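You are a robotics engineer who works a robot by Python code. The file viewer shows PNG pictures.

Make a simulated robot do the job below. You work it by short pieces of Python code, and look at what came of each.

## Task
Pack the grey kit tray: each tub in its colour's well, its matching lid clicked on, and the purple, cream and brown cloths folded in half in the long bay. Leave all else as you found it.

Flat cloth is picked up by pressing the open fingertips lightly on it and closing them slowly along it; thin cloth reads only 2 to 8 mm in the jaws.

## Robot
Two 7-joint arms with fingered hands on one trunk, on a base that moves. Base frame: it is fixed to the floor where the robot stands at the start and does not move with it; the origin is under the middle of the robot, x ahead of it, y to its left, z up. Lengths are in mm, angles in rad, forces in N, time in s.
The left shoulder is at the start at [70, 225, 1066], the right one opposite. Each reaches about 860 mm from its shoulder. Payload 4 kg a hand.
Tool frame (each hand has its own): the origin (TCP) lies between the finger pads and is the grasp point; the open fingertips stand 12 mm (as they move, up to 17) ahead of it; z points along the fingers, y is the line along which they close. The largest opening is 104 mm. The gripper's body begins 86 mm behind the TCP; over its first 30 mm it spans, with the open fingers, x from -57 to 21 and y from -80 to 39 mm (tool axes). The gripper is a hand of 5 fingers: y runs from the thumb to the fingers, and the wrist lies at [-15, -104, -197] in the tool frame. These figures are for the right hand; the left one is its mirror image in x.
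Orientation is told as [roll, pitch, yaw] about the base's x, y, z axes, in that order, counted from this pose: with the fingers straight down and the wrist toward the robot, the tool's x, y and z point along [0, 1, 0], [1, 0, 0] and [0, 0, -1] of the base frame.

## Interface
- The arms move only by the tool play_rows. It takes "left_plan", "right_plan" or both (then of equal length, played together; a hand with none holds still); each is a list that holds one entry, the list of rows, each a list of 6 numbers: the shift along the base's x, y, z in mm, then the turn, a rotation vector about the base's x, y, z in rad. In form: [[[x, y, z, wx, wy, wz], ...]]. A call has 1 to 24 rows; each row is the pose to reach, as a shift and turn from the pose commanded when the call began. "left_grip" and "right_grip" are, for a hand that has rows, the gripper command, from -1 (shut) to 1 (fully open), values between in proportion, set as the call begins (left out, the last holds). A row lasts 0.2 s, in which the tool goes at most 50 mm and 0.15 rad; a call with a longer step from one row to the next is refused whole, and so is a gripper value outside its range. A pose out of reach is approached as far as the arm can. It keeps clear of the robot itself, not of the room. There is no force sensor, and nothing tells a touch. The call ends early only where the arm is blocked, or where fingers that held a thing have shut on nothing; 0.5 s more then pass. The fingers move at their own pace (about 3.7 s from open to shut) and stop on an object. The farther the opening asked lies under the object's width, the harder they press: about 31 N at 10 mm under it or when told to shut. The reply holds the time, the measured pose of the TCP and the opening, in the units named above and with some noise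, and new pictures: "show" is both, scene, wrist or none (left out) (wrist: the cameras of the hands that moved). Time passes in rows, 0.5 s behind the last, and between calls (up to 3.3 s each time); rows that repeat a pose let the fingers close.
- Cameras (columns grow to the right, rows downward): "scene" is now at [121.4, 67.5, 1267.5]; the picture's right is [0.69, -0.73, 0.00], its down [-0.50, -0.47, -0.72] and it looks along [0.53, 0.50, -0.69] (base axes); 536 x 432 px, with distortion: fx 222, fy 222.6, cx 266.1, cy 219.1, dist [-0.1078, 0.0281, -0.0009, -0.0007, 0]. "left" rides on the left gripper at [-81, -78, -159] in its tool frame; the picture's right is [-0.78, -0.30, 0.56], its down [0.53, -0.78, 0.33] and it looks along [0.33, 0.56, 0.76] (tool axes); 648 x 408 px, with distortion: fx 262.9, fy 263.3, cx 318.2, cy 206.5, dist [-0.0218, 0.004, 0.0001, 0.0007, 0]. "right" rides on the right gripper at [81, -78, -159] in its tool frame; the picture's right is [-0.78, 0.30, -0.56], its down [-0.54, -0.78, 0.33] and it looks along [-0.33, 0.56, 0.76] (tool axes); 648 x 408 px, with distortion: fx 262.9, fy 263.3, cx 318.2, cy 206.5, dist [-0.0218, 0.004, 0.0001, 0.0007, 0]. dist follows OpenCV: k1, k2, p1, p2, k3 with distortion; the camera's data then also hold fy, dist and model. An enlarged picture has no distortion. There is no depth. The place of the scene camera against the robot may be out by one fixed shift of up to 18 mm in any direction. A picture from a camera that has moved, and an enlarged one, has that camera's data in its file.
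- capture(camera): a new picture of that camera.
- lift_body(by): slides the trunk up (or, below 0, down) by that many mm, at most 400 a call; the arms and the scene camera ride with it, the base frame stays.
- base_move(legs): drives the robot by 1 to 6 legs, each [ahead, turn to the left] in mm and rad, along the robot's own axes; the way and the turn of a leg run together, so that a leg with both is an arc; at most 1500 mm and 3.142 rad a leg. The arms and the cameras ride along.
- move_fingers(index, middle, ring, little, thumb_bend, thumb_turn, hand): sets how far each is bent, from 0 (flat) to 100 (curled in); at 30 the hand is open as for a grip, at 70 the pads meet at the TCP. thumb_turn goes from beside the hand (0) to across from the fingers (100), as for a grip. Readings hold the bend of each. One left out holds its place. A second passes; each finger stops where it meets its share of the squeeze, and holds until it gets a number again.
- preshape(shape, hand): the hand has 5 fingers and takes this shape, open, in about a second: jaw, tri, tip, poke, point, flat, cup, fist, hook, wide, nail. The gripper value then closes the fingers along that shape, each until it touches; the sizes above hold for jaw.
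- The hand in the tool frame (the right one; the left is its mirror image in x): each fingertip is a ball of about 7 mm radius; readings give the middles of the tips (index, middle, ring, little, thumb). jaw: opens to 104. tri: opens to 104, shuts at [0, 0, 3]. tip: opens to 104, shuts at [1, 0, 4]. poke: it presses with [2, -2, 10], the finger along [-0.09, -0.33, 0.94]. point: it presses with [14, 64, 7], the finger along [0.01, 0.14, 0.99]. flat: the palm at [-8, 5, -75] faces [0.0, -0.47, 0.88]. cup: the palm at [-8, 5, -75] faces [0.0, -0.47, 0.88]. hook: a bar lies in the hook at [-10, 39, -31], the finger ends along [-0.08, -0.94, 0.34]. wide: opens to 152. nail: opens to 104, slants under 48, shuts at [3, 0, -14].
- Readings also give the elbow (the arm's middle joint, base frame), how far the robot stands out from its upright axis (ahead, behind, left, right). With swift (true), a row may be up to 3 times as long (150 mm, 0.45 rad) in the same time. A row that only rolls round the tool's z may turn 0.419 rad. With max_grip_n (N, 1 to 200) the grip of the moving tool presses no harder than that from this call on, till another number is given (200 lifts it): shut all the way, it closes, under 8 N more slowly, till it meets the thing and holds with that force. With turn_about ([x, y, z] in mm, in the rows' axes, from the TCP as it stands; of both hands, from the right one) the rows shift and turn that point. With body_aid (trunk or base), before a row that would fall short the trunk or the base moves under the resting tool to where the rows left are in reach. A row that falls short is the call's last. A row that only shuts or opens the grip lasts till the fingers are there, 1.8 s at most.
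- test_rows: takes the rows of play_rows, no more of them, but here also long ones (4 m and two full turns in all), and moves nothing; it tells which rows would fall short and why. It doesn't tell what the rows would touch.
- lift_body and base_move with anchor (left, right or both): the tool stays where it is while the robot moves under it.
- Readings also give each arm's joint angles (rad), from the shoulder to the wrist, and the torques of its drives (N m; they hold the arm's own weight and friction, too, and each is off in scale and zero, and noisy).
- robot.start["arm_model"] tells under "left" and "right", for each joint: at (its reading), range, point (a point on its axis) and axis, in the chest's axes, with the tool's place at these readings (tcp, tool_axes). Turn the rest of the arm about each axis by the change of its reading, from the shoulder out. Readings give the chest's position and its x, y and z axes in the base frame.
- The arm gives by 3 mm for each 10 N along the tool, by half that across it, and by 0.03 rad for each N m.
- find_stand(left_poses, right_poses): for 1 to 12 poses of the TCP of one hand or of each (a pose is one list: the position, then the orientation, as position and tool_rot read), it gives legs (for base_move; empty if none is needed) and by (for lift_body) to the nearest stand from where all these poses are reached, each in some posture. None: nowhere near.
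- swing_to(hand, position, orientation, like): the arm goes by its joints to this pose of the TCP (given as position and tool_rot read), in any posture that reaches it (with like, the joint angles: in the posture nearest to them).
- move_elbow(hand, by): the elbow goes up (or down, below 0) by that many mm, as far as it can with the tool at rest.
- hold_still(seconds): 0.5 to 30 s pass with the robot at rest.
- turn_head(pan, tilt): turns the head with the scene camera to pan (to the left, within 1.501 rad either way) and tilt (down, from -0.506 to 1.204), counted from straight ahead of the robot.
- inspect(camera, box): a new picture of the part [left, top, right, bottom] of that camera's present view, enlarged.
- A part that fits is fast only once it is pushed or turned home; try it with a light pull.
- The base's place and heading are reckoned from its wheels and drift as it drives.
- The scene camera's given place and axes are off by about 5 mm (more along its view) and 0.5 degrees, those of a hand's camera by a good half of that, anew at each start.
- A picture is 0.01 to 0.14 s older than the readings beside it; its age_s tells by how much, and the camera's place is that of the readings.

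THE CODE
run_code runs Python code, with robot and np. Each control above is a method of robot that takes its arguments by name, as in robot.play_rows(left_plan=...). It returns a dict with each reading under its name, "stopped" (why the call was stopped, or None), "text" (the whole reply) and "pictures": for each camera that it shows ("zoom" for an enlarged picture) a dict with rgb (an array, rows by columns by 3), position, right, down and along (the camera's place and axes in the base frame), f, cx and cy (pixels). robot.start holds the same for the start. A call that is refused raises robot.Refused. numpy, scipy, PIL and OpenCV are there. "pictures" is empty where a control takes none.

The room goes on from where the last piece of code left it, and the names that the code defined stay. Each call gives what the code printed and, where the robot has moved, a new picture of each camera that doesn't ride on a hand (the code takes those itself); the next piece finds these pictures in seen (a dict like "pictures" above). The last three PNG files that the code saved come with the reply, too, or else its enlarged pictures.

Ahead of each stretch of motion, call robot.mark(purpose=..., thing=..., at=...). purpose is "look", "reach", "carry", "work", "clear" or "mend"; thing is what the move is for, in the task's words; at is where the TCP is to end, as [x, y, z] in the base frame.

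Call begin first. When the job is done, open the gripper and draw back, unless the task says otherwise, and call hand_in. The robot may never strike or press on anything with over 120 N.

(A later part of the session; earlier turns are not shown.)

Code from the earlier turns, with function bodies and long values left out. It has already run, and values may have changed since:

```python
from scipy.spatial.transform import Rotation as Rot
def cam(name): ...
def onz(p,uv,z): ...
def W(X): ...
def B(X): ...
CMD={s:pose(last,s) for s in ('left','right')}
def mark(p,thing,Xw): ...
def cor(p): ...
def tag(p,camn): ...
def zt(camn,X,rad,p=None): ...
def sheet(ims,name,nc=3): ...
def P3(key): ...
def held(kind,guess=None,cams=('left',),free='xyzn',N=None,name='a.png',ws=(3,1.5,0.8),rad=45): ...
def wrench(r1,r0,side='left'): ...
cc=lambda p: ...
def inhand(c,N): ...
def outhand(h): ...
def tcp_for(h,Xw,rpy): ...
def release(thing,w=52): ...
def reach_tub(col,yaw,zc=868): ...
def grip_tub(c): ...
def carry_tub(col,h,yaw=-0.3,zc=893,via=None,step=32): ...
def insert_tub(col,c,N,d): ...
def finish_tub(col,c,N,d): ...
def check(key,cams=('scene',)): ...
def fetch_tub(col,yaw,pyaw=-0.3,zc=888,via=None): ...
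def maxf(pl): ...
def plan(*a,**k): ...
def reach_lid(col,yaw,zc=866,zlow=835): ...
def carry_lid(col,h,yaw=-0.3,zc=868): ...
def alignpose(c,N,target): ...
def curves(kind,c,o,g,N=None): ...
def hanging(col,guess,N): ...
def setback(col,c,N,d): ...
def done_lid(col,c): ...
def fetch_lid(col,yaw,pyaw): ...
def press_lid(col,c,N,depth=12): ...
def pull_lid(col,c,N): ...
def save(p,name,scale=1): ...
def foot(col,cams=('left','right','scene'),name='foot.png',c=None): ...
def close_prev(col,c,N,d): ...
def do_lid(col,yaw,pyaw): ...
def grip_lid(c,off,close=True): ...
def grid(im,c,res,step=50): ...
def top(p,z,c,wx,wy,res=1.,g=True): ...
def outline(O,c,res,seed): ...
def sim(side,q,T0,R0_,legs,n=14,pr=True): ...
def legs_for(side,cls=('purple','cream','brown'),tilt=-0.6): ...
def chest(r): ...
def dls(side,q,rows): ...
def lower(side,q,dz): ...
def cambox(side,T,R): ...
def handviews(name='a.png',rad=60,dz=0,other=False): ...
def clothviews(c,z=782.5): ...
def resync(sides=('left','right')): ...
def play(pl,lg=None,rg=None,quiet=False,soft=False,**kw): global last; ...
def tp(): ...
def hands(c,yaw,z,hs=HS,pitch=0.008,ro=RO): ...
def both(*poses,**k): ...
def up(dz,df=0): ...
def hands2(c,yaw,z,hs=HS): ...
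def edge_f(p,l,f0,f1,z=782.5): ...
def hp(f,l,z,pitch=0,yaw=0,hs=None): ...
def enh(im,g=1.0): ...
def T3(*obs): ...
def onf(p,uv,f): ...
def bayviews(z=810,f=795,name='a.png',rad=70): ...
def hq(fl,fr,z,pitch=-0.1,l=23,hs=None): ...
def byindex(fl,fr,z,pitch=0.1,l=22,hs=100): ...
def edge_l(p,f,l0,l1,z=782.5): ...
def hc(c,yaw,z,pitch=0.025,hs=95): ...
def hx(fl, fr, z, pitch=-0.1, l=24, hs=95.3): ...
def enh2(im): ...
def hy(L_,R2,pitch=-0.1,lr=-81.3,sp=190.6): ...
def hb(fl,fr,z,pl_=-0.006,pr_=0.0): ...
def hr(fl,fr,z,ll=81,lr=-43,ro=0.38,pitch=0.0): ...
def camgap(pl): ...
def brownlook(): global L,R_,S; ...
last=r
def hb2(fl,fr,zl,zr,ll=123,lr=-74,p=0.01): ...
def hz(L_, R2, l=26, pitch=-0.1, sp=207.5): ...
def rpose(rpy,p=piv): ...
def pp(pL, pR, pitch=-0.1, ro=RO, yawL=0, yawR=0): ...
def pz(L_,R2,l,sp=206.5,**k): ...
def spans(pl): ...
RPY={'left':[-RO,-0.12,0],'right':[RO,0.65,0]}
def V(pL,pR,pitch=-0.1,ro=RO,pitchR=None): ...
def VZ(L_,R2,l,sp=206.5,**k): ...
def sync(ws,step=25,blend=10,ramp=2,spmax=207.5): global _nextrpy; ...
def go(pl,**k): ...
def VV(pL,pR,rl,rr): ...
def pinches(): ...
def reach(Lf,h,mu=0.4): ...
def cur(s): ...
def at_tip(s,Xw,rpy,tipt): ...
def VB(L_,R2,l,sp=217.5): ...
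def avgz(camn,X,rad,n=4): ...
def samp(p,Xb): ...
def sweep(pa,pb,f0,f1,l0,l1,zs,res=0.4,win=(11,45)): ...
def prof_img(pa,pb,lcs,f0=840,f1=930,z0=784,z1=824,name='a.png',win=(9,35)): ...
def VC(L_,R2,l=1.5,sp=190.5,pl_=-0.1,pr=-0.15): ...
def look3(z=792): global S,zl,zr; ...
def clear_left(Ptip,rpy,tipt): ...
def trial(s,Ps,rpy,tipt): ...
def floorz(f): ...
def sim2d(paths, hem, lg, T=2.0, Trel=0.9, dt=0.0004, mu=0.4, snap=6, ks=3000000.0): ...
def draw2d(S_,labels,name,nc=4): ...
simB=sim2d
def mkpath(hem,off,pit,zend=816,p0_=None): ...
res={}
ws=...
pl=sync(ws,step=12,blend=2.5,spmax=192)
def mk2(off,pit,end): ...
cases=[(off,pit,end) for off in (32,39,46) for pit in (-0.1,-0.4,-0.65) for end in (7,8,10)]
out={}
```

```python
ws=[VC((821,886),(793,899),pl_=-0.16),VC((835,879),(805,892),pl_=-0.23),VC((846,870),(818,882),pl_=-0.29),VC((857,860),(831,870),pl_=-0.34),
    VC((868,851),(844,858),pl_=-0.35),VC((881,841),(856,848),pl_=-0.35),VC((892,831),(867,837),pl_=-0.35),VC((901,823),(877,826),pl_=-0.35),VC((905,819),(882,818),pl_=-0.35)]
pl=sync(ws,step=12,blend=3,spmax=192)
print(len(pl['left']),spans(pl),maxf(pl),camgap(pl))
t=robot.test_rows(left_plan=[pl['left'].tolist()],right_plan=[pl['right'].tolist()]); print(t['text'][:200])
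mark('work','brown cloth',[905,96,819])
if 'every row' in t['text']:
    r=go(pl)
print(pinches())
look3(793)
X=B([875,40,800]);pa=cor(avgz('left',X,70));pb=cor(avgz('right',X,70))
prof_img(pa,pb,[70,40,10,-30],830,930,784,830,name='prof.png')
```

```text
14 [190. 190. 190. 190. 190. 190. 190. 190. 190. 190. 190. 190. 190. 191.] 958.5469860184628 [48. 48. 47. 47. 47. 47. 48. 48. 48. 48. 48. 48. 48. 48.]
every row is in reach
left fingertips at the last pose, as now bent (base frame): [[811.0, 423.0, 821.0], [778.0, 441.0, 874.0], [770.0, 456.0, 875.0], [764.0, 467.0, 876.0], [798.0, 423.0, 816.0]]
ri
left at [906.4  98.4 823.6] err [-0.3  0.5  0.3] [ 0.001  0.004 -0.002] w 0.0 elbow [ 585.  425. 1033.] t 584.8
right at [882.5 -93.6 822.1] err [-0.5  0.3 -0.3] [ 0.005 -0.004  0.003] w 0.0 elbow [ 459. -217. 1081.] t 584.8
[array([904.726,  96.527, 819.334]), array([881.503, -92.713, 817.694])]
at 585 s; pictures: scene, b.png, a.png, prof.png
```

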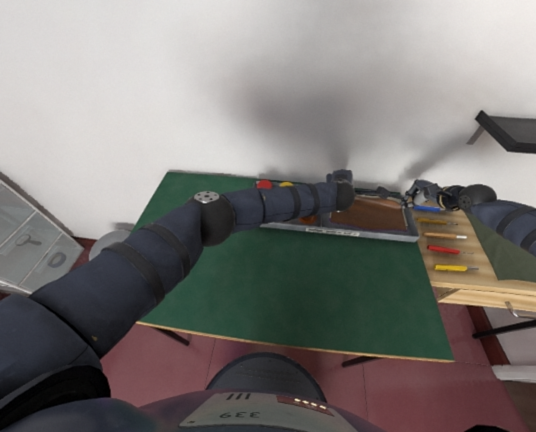

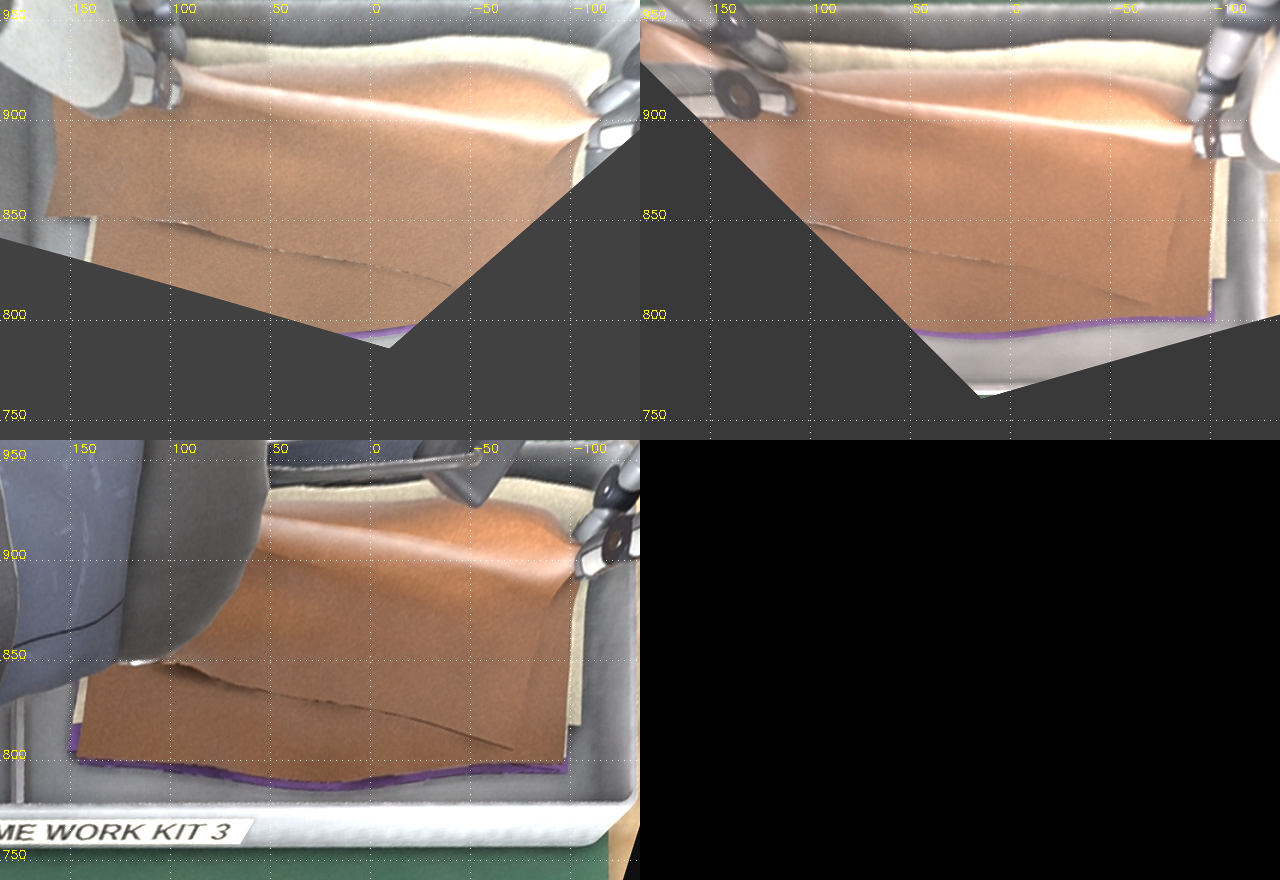

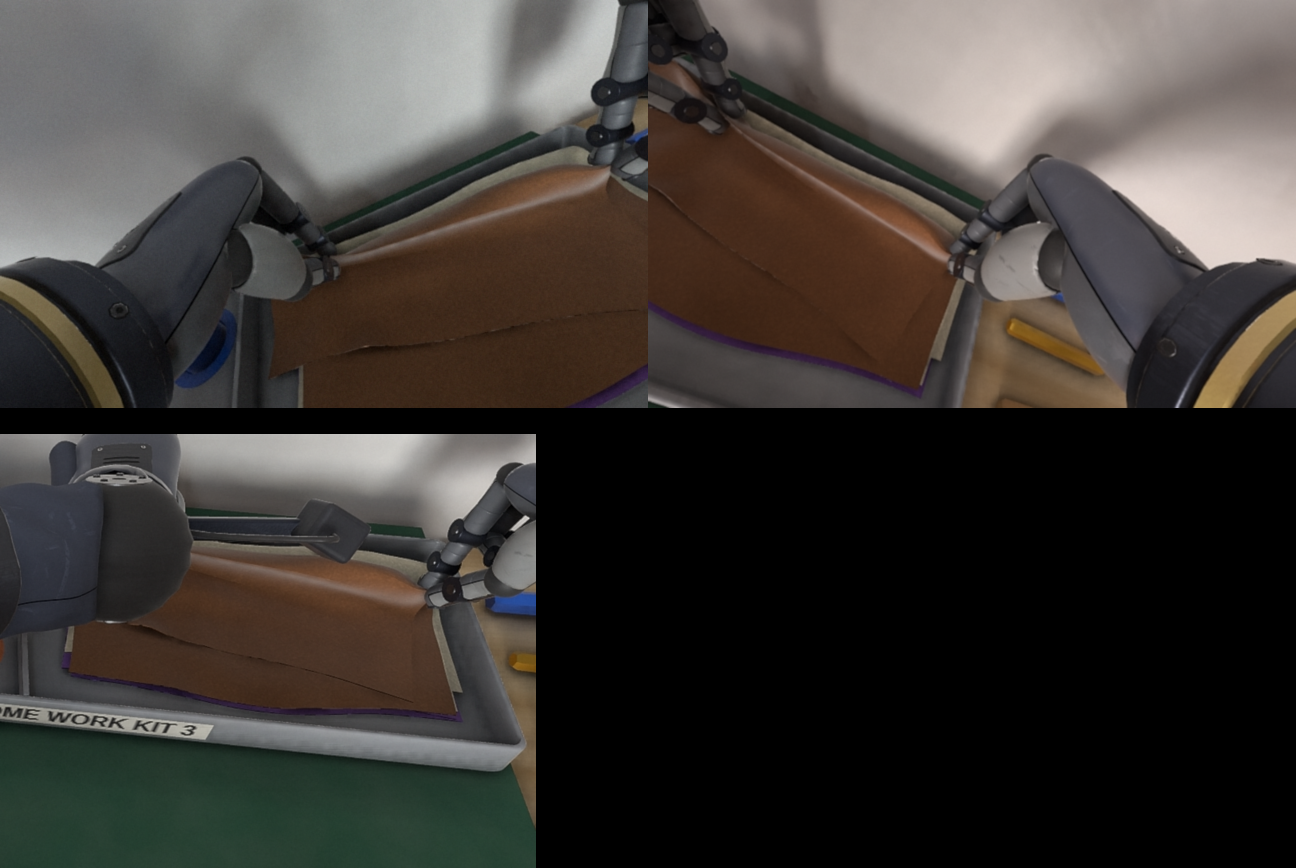

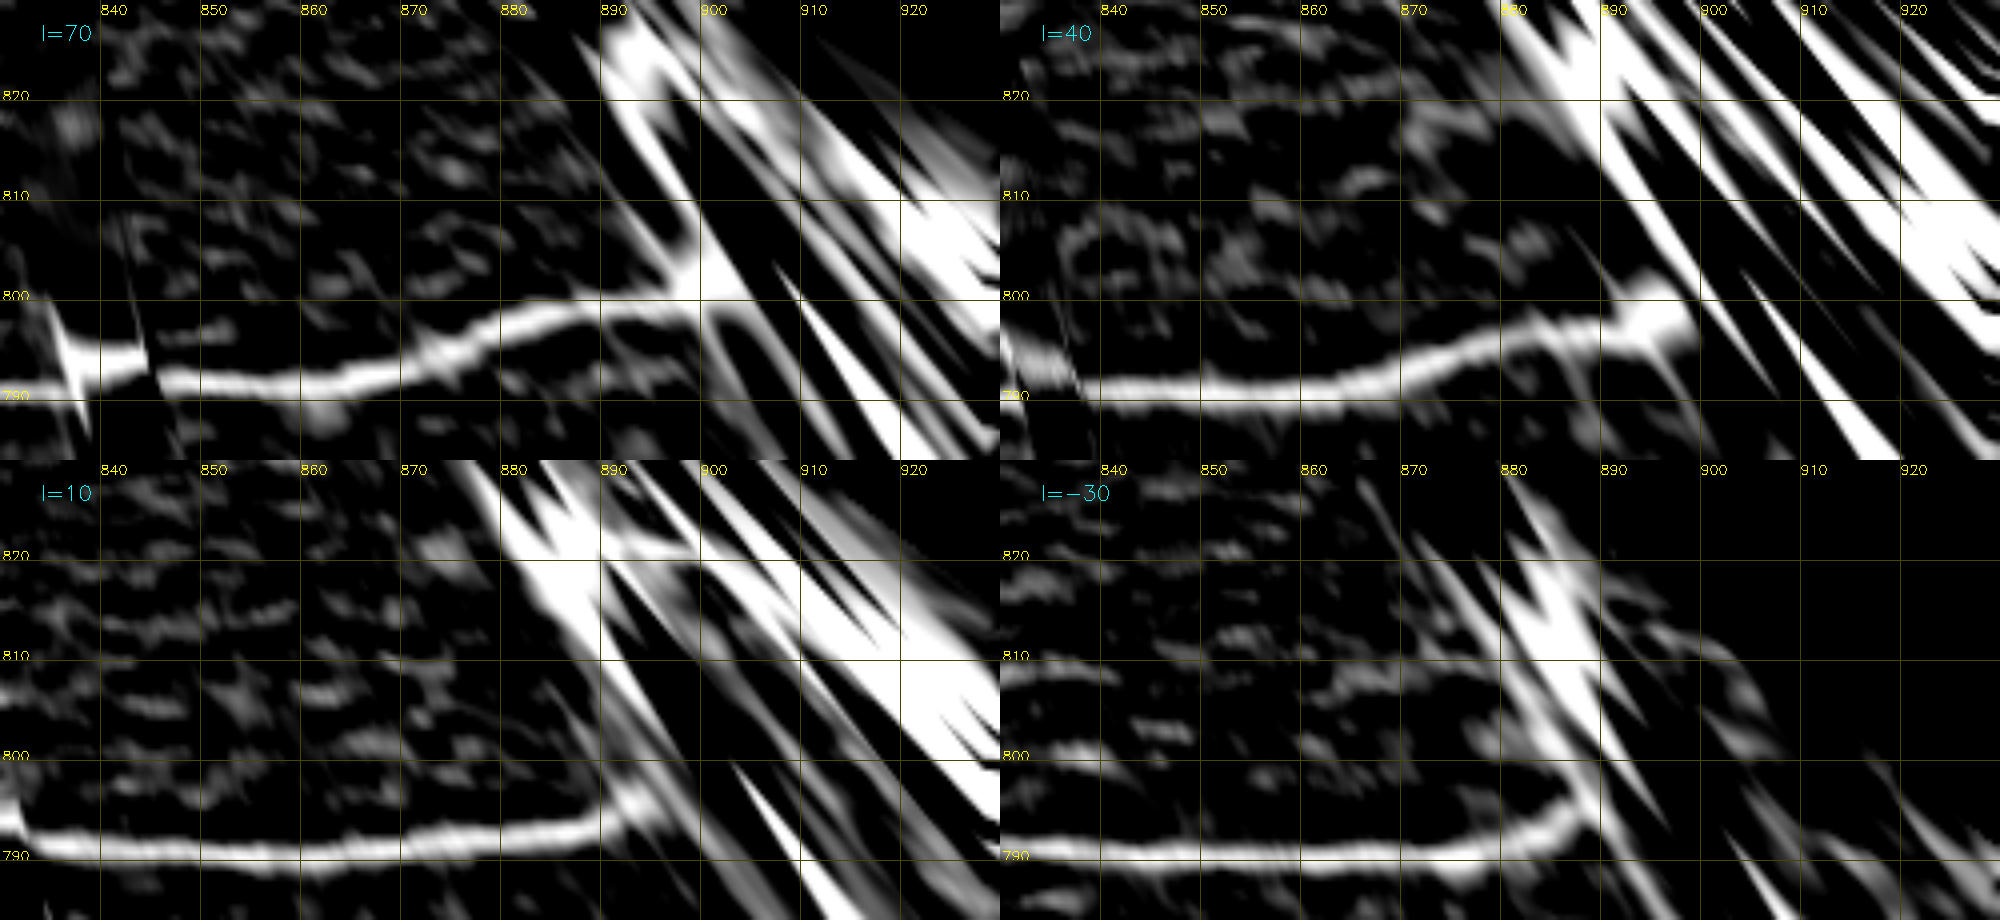

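```python
ws=[VC((915,821),(886,818),pl_=-0.3)]
pl=sync(ws,step=6,blend=2,spmax=192)
print(len(pl['left']),spans(pl),maxf(pl))
mark('work','brown cloth',[915,96,821])
r=go(pl)
pL,pR=cur('left'),cur('right')
ws=[VV(pL+[0,0,30],pR+[0,-3,30],[-0.28,-0.3,0],[0.22,-0.15,0]),VV([903,108,885],[868,-115,885],[-0.15,-0.25,0],[0.22,-0.15,0])]
pl=sync(ws,step=18,blend=6,spmax=400)
pl={k:np.vstack([np.outer([0.3,0.6,1,1],[0,0,3,0,0,0]),v+np.outer(np.linspace(1,0,len(v)),[0,0,3,0,0,0])]) for k,v in pl.items()}
print(len(pl['left']),maxf(pl),camgap(pl))
t=robot.test_rows(left_plan=[pl['left'].tolist()],right_plan=[pl['right'].tolist()]); print(t['text'][:100])
mark('clear','brown cloth',[903,108,885])
if 'every row' in t['text']:
    r=go(pl,lg=44,rg=44)
look3(793)
```

```text
5 [190. 190. 190. 190. 190.] 970.9915676068583
left at [917.   97.9 826.3] err [0.2 0.3 1.1] [-0.005 -0.004 -0.003] w 0.0 elbow [ 584.  414. 1039.] t 586.2
right at [886.8 -93.5 822.4] err [-0.2  0.  -0. ] [ 0.005 -0.004  0.003] w 0.0 elbow [ 463. -215. 1080.] t 586.2
11 970.9915676068583 [47. 47. 47. 47. 48. 49. 51. 52. 54. 56. 57.]
every row is in reach
left fingertips at the last pose, as now bent (base frame): [[804.0, 434.0, 88
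left at [904.6 110.1 889.7] err [-0.4  0.7  0.4] [-0.002  0.002  0.   ] w 43.6 elbow [ 599.  421. 1080.] t 589.7
right at [ 868.6 -115.7  889.7] err [-0.4  0.2  0.3] [ 0.003 -0.004  0.003] w 43.6 elbow [ 436. -236. 1107.] t 589.7
at 590 s; pictures: scene, b.png, a.png
```

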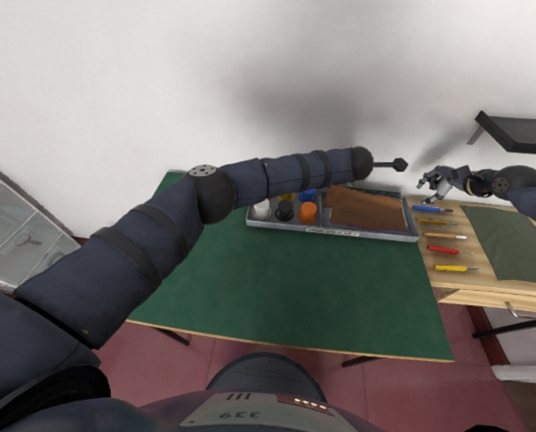

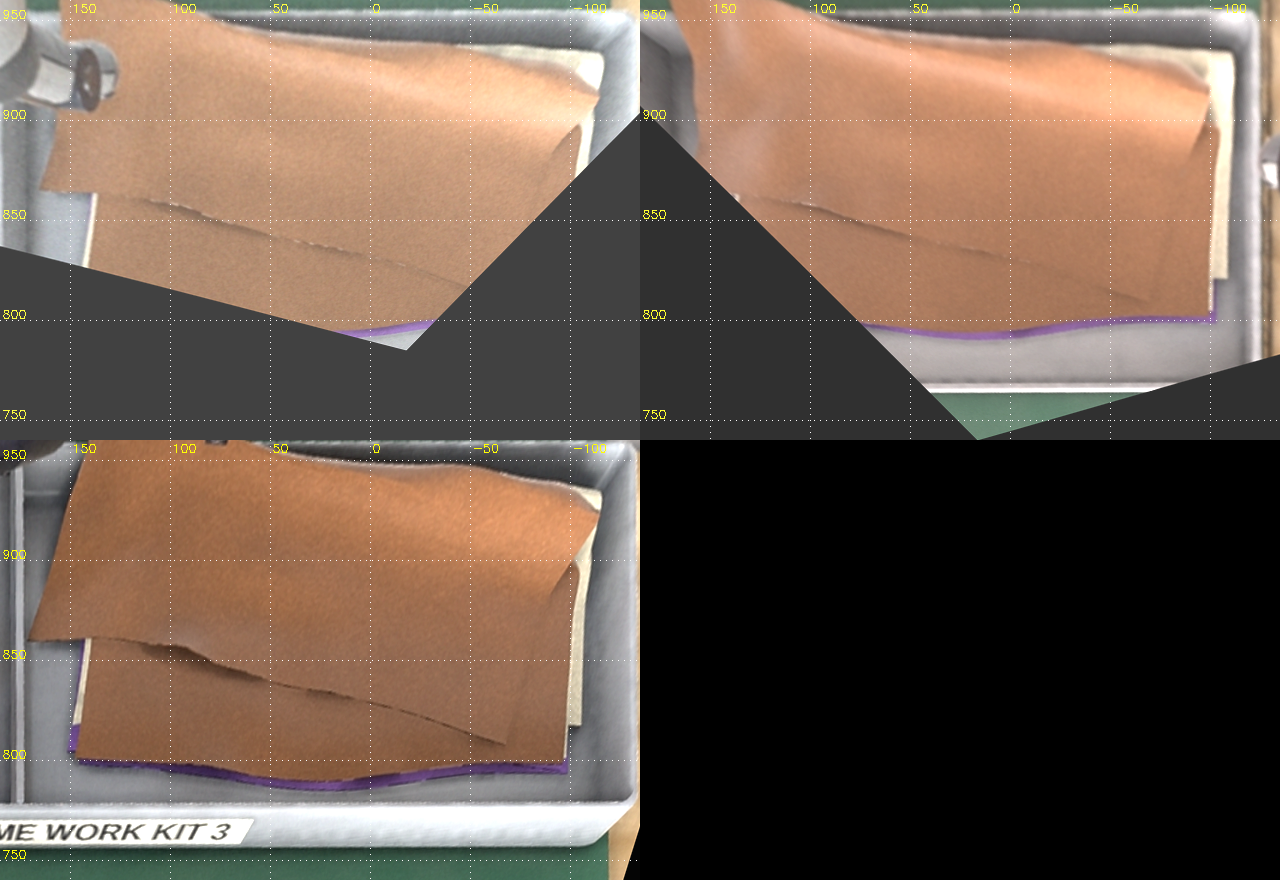

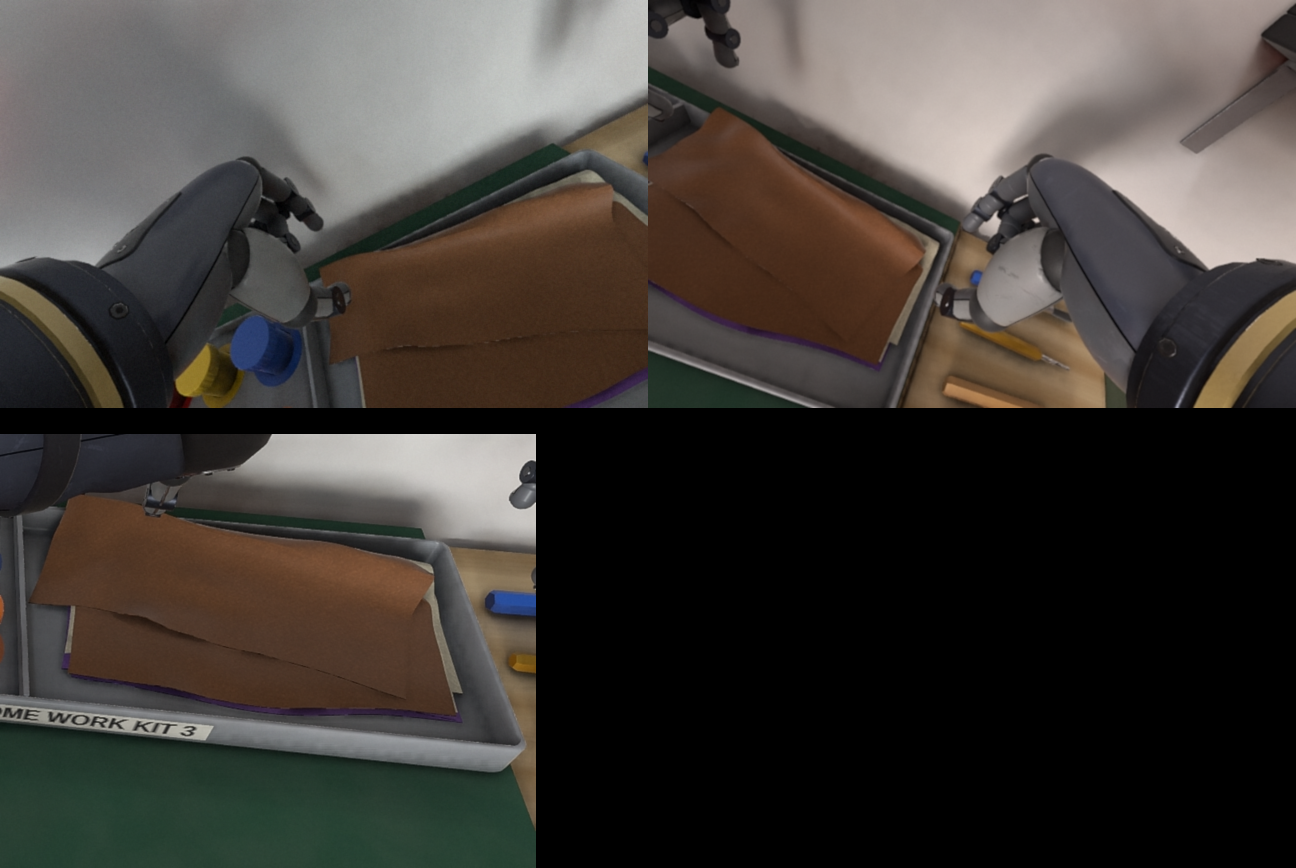

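```python
Pl=avgz('left',B([865,155,790]),38);Ps=zt('scene',B([850,155,790]),45);Pr=avgz('right',B([885,140,795]),45)
for p,n in ((Pl,'l.png'),(Ps,'s.png')): save(enh(p['rgb']),n)
sheet([enh(top(p,z,(850,150),70,140,0.2)) for p,z in ((Pl,786),(Ps,786),(Pl,790),(Ps,790))],'b.png',4)
```

```text
at 590 s; pictures: l.png, s.png, b.png
```

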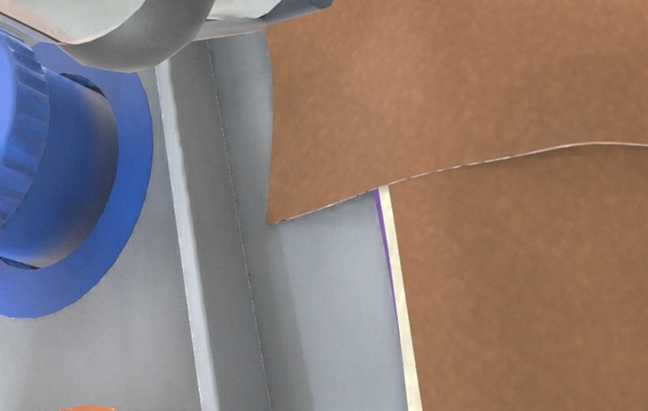

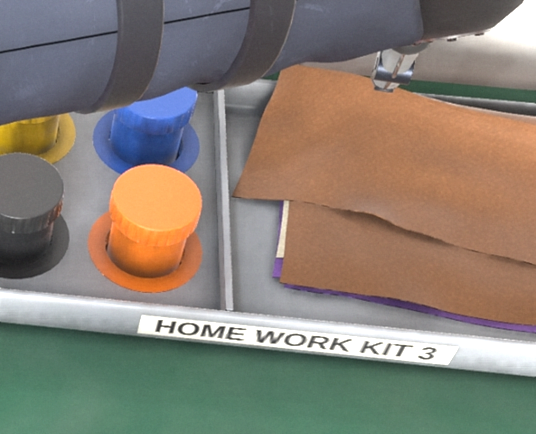

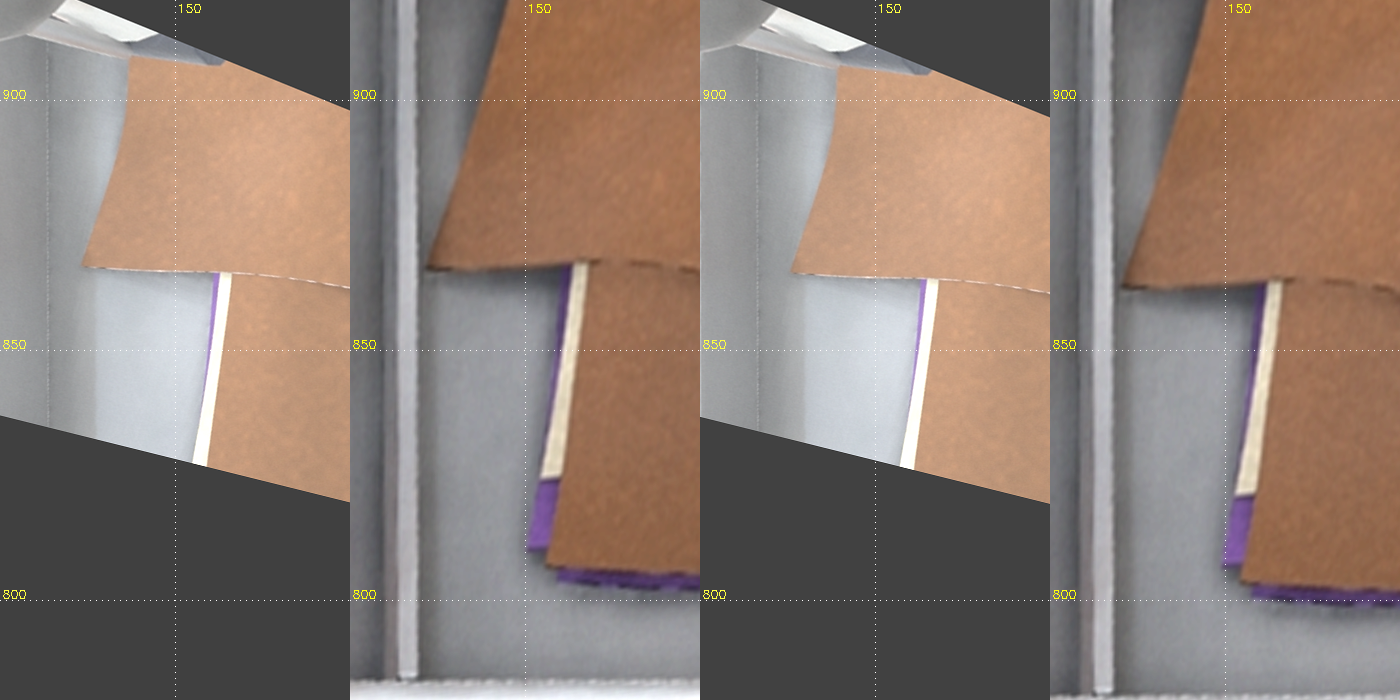

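```python
print(last['left_fingertips'])
rp=[0.2,-0.25,0]
th=np.array([0.5,-11.5,3.5])
Ph=at_tip('left',[873,160,806],rp,th)
pR=cur('right')
ws=[VV([897,128,868],pR,[0.05,-0.25,0],[0.22,-0.15,0]),VV(Ph+[2,-4,25],pR,rp,[0.22,-0.15,0]),VV(Ph,pR,rp,[0.22,-0.15,0])]
pl=sync(ws,step=16,blend=6,spmax=999)
print(len(pl['left']),maxf(pl),camgap(pl),Ph)
pl={'left':pl['left']}
t=robot.test_rows(left_plan=[pl['left'].tolist()]); print(t['text'][:200])
print(trial('left',[[873,160,806],[873,160,792],[815,154,792],[815,150,830]],rp,th)[:200])
```

```text
[[-0.6, 29.4, 3.6], [8.8, -3.7, -46.8], [25.5, -6.6, -55.0], [37.2, -7.4, -60.9], [-0.3, -30.0, 3.9]]
10 960.0994459305911 [55. 51. 46. 42. 40. 41. 42. 44. 46. 47.] [881.389 158.697 807.501]
every row is in reach
left fingertips at the last pose, as now bent (base frame): [[789.0, 484.0, 816.0], [748.0, 467.0, 858.0], [738.0, 478.0, 868.0], [731.0, 487.0, 876.0], [736.0, 463.0, 802.0]]
every row is in reach
left fingertips at the last pose, as now bent (base frame): [[739.0, 454.0, 840.0], [698.0, 436.0, 882.0], [687.0, 447.0, 892.0], [681.0, 456.0, 900.0], [686.0, 433.0, 826.0]]
at 590 s; pictures: scene
```

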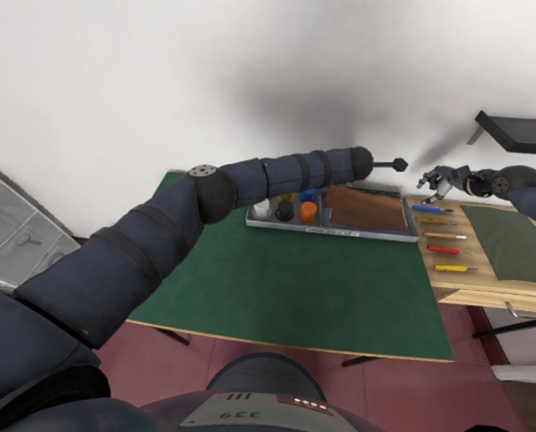

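```python
mark('reach','brown cloth',Ph)
r=go(pl,lg=6)
tp(); print(last['left_fingertips'])
Pl=avgz('left',B([868,155,792]),40);Pr=avgz('right',B([870,150,800]),45);Ps=zt('scene',B([850,150,800]),60)
for p,n in ((Pl,'l.png'),(Pr,'r.png'),(Ps,'s.png')): save(enh(p['rgb']),n)
```

```text
left at [883.2 159.9 812.8] err [-0.1  1.   0.7] [-0.003 -0.001 -0.   ] w 5.0 elbow [ 582.  399. 1048.] t 592.1
  left index/thumb [[894.4, 159.7, 811.7], [873.4, 160.6, 807.9]] [67. 68.]
  right index/thumb [[898.6, -115.5, 890.5], [839.8, -115.4, 883.4]] [53. 53.]
[[-0.9, 10.5, 3.7], [8.8, -3.7, -46.8], [25.5, -6.6, -55.0], [36.9, -8.1, -60.7], [0.3, -10.7, 2.4]]
at 592 s; pictures: scene, l.png, r.png, s.png
```

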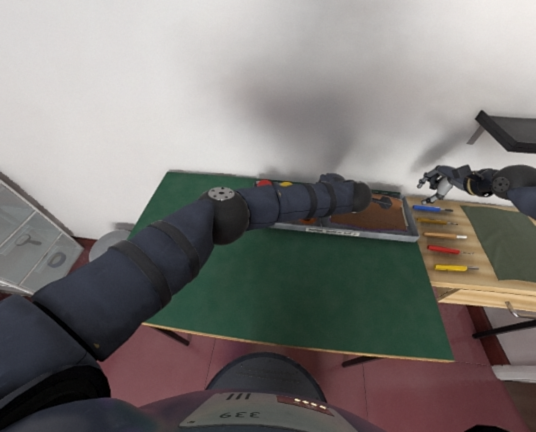

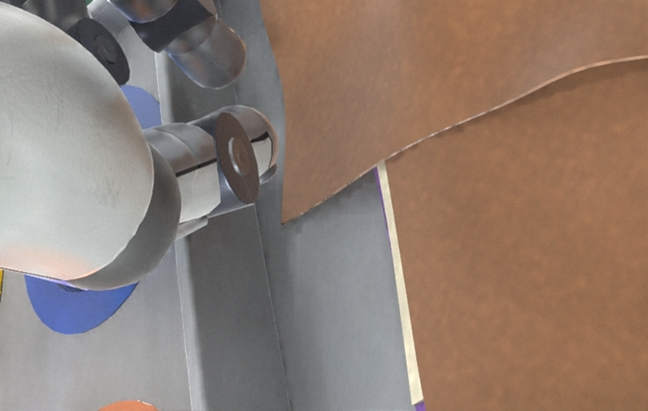

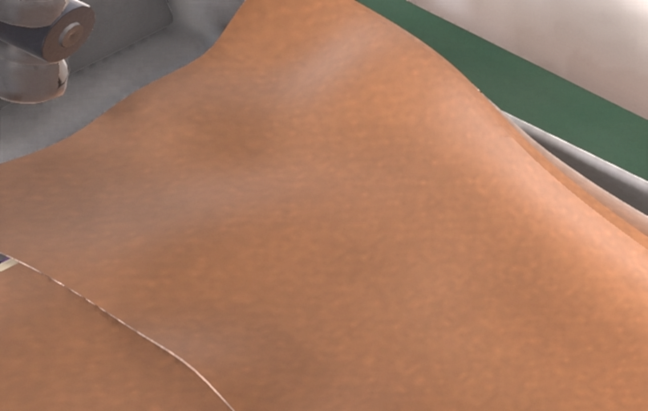

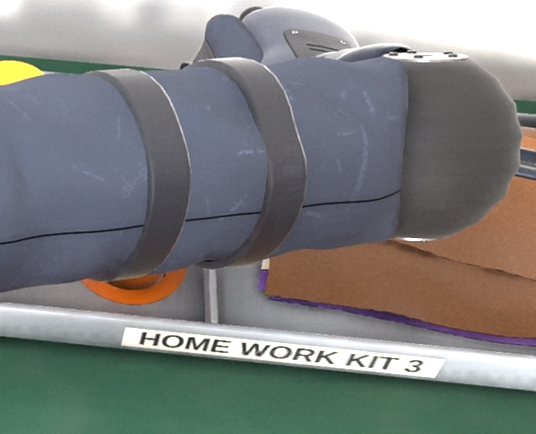

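```python
print([W(onz(cor(Pl),(281,223),z)).round(1) for z in (785,786,788)])
P0=cur('left'); 
def lmove(ps,step=8,blend=1.5,rpy=None):
    pR=cur('right')
    pl=sync([VV(p,pR,rp if rpy is None else rpy,RPY['right']) for p in ps],step=step,blend=blend,spmax=999); return {'left':pl['left']}
P1=P0+[0,-0.6,-16.3]
pl=lmove([P1],step=7); print(len(pl['left']))
mark('reach','brown cloth',P1)
tq0=np.array(last['left_joint_torques']) if 'left_joint_torques' in last else None
r=go(pl); tp(); print(last['left_fingertips'][4],[k for k in last if 'left' in k])
Pl=avgz('left',B([868,155,792]),40); save(enh(Pl['rgb']),'l.png')
```

```text
[array([867.5, 169.6, 785. ]), array([866.8, 168.8, 786. ]), array([865.5, 167.1, 788. ])]
5
left at [882.4 158.1 800.2] err [-0.9 -0.1  4.4] [-0.005 -0.001 -0.003] w 4.6 elbow [ 574.  392. 1035.] t 593.6
  left index/thumb [[893.6, 157.9, 799.1], [873.3, 159.3, 795.4]] [67. 68.]
  right index/thumb [[897.7, -115.5, 890.9], [839.0, -115.4, 883.8]] [53. 53.]
[0.7, -10.1, 2.6] ['left_position', 'left_tool_rot', 'left_gripper_width', 'left_shape', 'left_bend', 'left_fingertips', 'left_joint angles', 'left_joint torques', 'left_elbow', "left joints allow a turn about the tool's z of", 'trunk travel left (down, up)']
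at 594 s; pictures: scene, l.png
```

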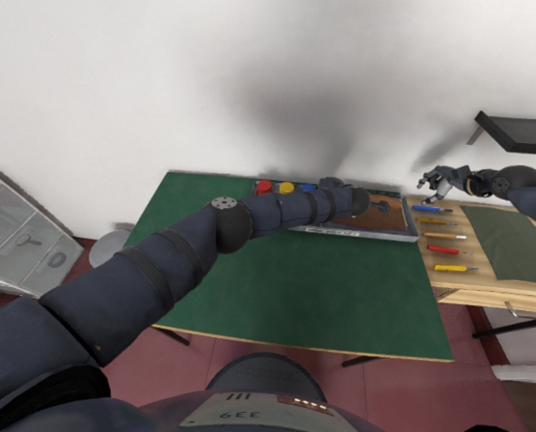

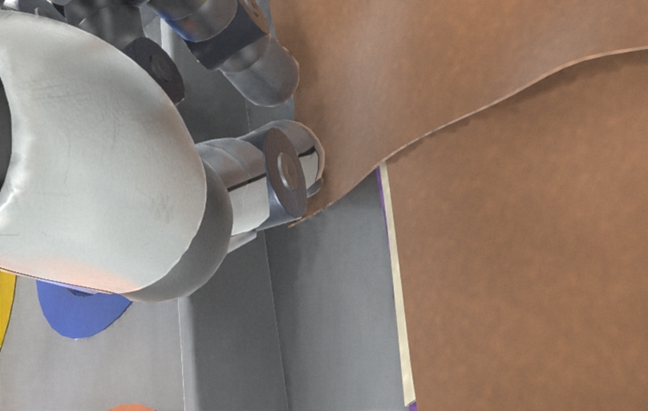

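```python
P2=P1+[-25,-2,2.0]
pl=lmove([P1+[-4,0,2.0],P2],step=7); print(len(pl['left']))
mark('work','brown cloth',P2)
r=go(pl); tp()
Pl=avgz('left',B([850,150,792]),50); save(enh(Pl['rgb']),'l.png')
zr=tag(cam('right'),'right'); zl=tag(cam('left'),'left')
sheet([enh(top(p,792,(850,25),320,220,0.5)) for p in (zl,zr)]+[zl['rgb'],zr['rgb']],'b.png',2)
```

```text
6
left at [859.2 156.7 800.7] err [0.9 0.5 2.9] [-0.003 -0.005 -0.002] w 5.9 elbow [ 577.  407. 1028.] t 595.3
  left index/thumb [[870.3, 156.5, 799.7], [849.1, 157.4, 795.4]] [67. 67.]
  right index/thumb [[898.3, -115.6, 890.7], [839.6, -115.4, 883.6]] [53. 53.]
at 595 s; pictures: scene, l.png, b.png
```

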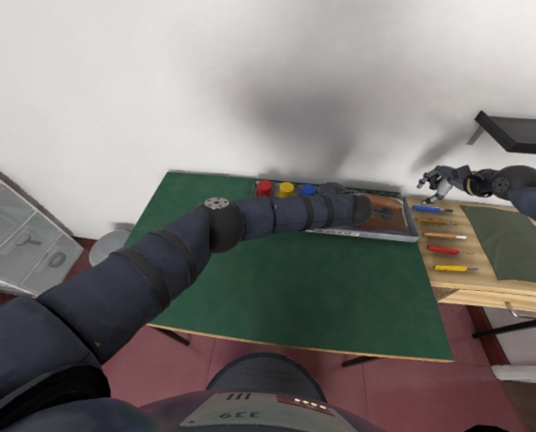

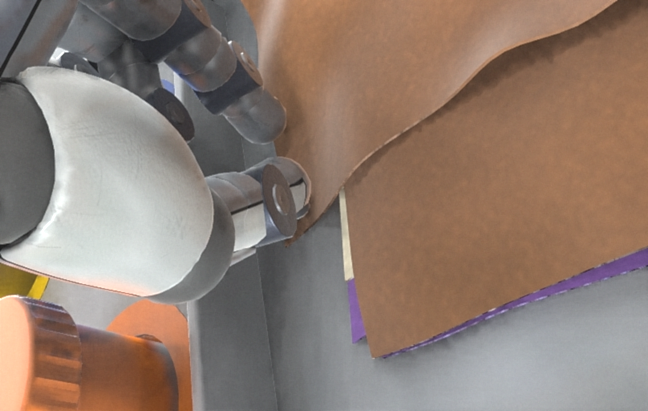

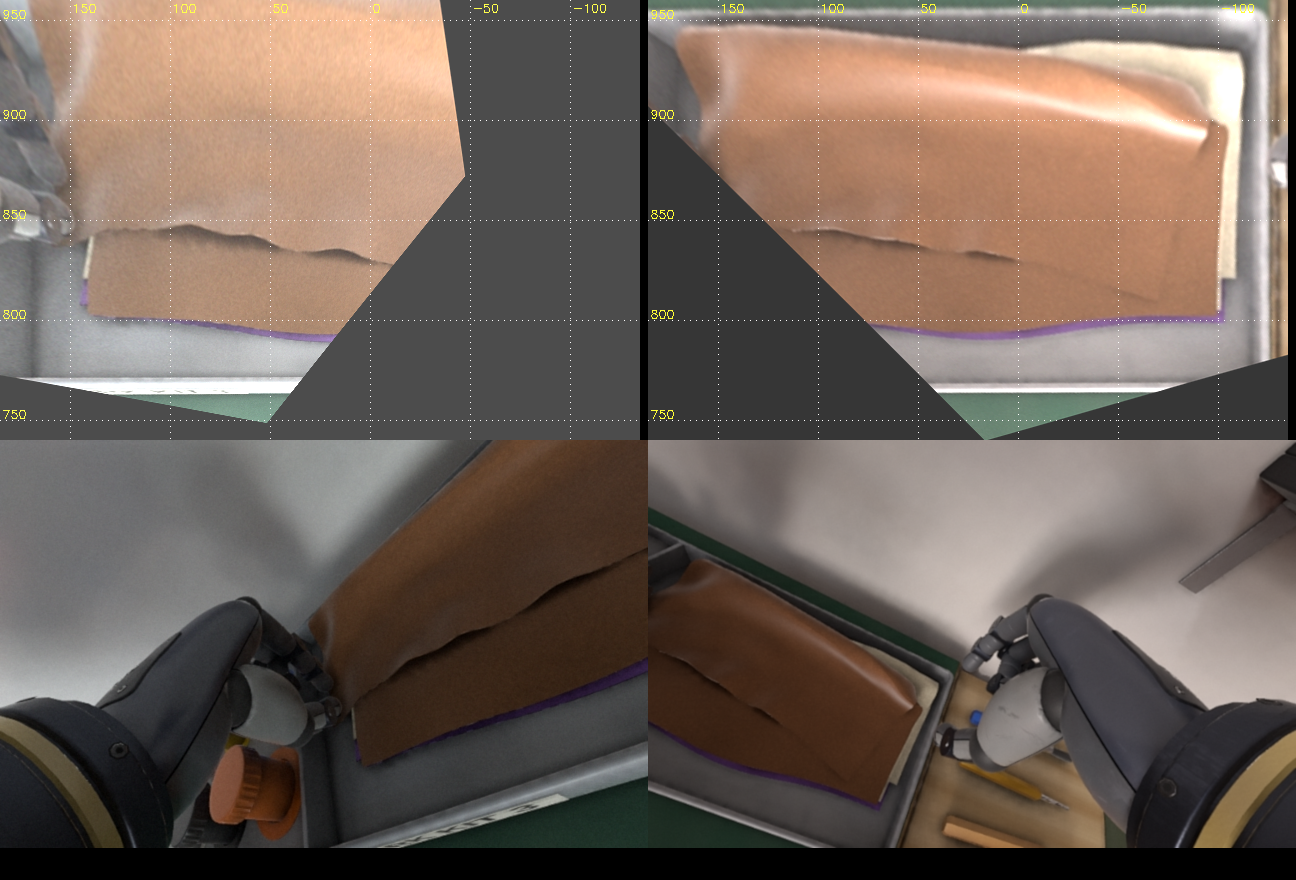

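```python
P3=P2+[-20,-2,0.3]
pl=lmove([P3],step=8); print(len(pl['left']))
mark('work','brown cloth',P3)
r=go(pl); tp()
def look2():
    global zl,zr
    zr=tag(cam('right'),'right'); zl=tag(cam('left'),'left')
    sheet([enh(top(p,792,(850,25),320,220,0.5)) for p in (zl,zr)]+[enh(zl['rgb']),enh(zr['rgb'])],'b.png',2)
look2()
```

```text
5
left at [838.6 154.9 801.1] err [0.3 0.7 3. ] [-0.003 -0.005 -0.002] w 5.0 elbow [ 578.  415. 1023.] t 596.8
  left index/thumb [[849.7, 154.8, 800.1], [828.5, 155.7, 795.8]] [67. 68.]
  right index/thumb [[898.3, -115.4, 890.7], [839.6, -115.3, 883.6]] [53. 53.]
at 597 s; pictures: scene, b.png
```

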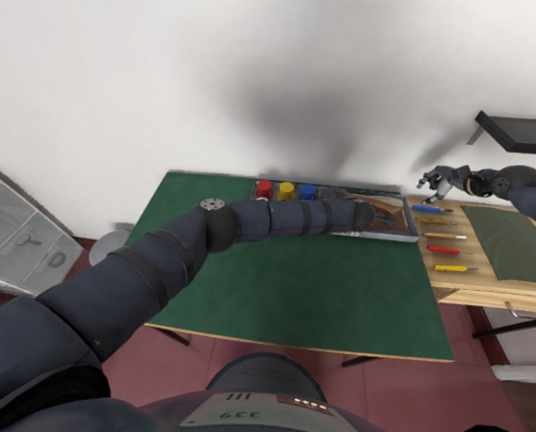

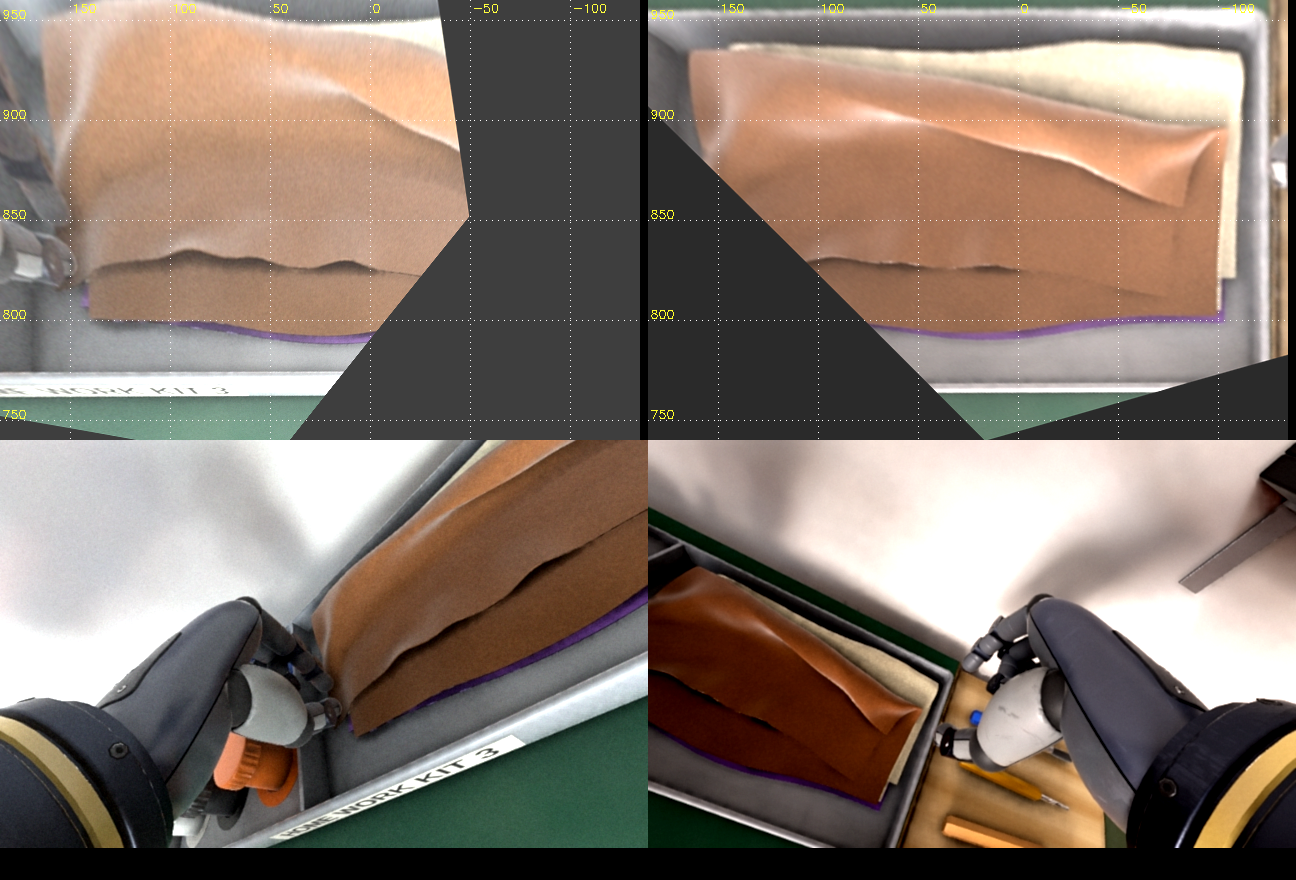

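```python
Pr=avgz('right',B([850,-60,795]),60); save(enh(Pr['rgb']),'r.png')
Ps=zt('scene',B([850,-50,795]),70); save(enh(Ps['rgb']),'s.png')
sheet([enh(top(p,791,(855,-50),140,150,0.2)) for p in (Pr,Ps)],'b.png',2)
```

```text
at 597 s; pictures: r.png, s.png, b.png
```

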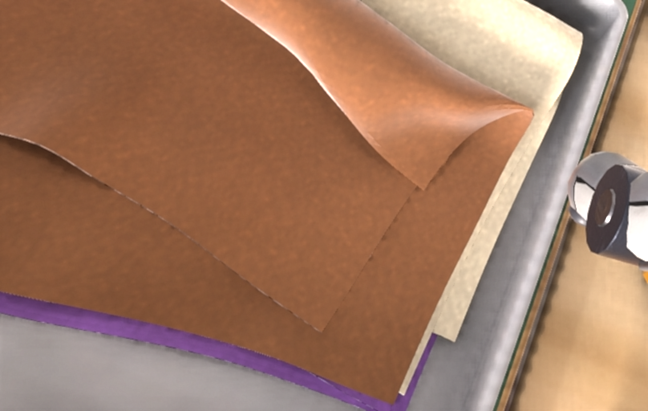

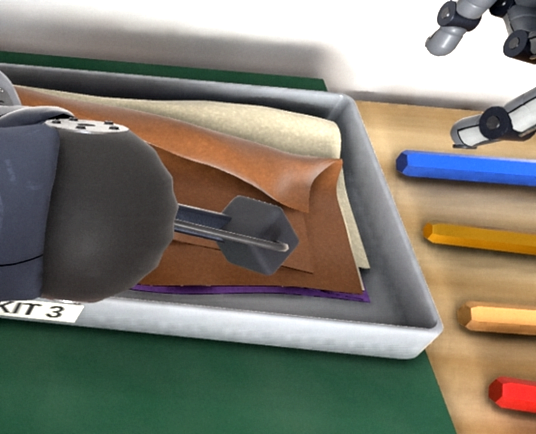

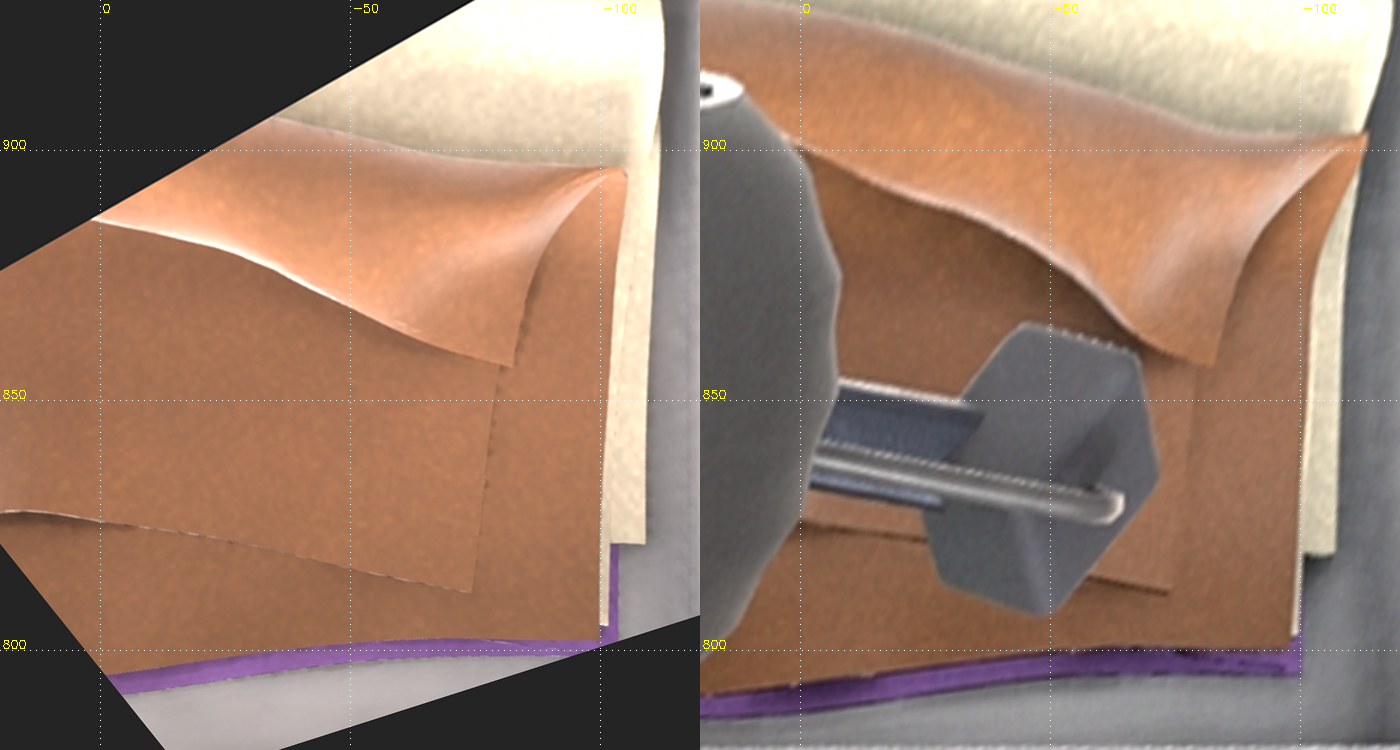

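```python
thL=np.array([0.2,-14.2,2.8]); thR=np.array([0,-10.7,2.6])
rpL=[-0.28,-0.4,0]; rpR=[0.22,-0.25,0]
pL0,pR0=cur('left'),cur('right')
HL=at_tip('left',[812,102,810],rpL,thL); HR=at_tip('right',[819,-66,811],rpR,thR)
ws=[VV(pL0+[0,-2,20],pR0+[-10,5,-10],rp,RPY['right']),
    VV([826,122,826],[845,-95,850],[-0.08,-0.33,0],[0.22,-0.22,0]),
    VV(HL+[0,2,8],HR+[3,-8,16],rpL,rpR),VV(HL,HR,rpL,rpR)]
pl=sync(ws,step=20,blend=5,spmax=999)
print(len(pl['left']),camgap(pl),HL,HR)
t=robot.test_rows(left_plan=[pl['left'].tolist()],right_plan=[pl['right'].tolist()]); print(t['text'][:300])
for i in range(len(pl['left'])):
    T=CMD['left'][0]+pl['left'][i,:3];R=Rot.from_rotvec(pl['left'][i,3:]).as_matrix()@CMD['left'][1]
    T2=CMD['right'][0]+pl['right'][i,:3];R2=Rot.from_rotvec(pl['right'][i,3:]).as_matrix()@CMD['right'][1]
    print(W(T+R@thL).round(),W(T+R@np.array([38,10,-48])).round(),W(T+R@np.array([-81,-78,-159])).round(),W(T2+R2@np.array([81,-78,-159])).round())
```

```text
11 [40. 36. 35. 35. 36. 37. 36. 36. 35. 29. 26.] [822.59  100.653 813.712] [828.182 -65.678 811.621]
every row is in reach
left fingertips at the last pose, as now bent (base frame): [[739.0, 401.0, 819.0], [701.0, 412.0, 856.0], [691.0, 426.0, 858.0], [685.0, 437.0, 860.0], [720.0, 395.0, 812.0]]
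right fingertips at the last pose, as now bent (base frame): [[821.0, 254.0, 820.0], [787.0, 220.0, 85
[825. 154. 798.] [835. 181. 860.] [728.  43. 920.] [ 763.  -70. 1046.]
[825. 153. 810.] [834. 180. 872.] [728.  42. 933.] [ 757.  -67. 1039.]
[823. 146. 815.] [831. 176. 875.] [721.  44. 942.] [ 750.  -63. 1031.]
[820. 138. 818.] [828. 173. 875.] [714.  47. 949.] [ 744.  -59. 1023.]
[818. 131. 820.] [825. 169. 876.] [708.  51. 955.] [ 738.  -56. 1015.]
[815. 124. 823.] [823. 165. 876.] [701.  55. 961.] [ 732.  -52. 1007.]
[814. 117. 822.] [821. 162. 872.] [695.  60. 961.] [726. -45. 998.]
[813. 111. 820.] [820. 158. 868.] [690.  65. 959.] [720. -38. 990.]
[812. 105. 818.] [819. 155. 863.] [684.  70. 957.] [714. -31. 980.]
[812. 103. 813.] [819. 153. 857.] [684.  69. 952.] [711. -25. 970.]
[812. 102. 810.] [819. 152. 855.] [684.  69. 949.] [710. -22. 964.]
at 597 s; pictures: scene
```

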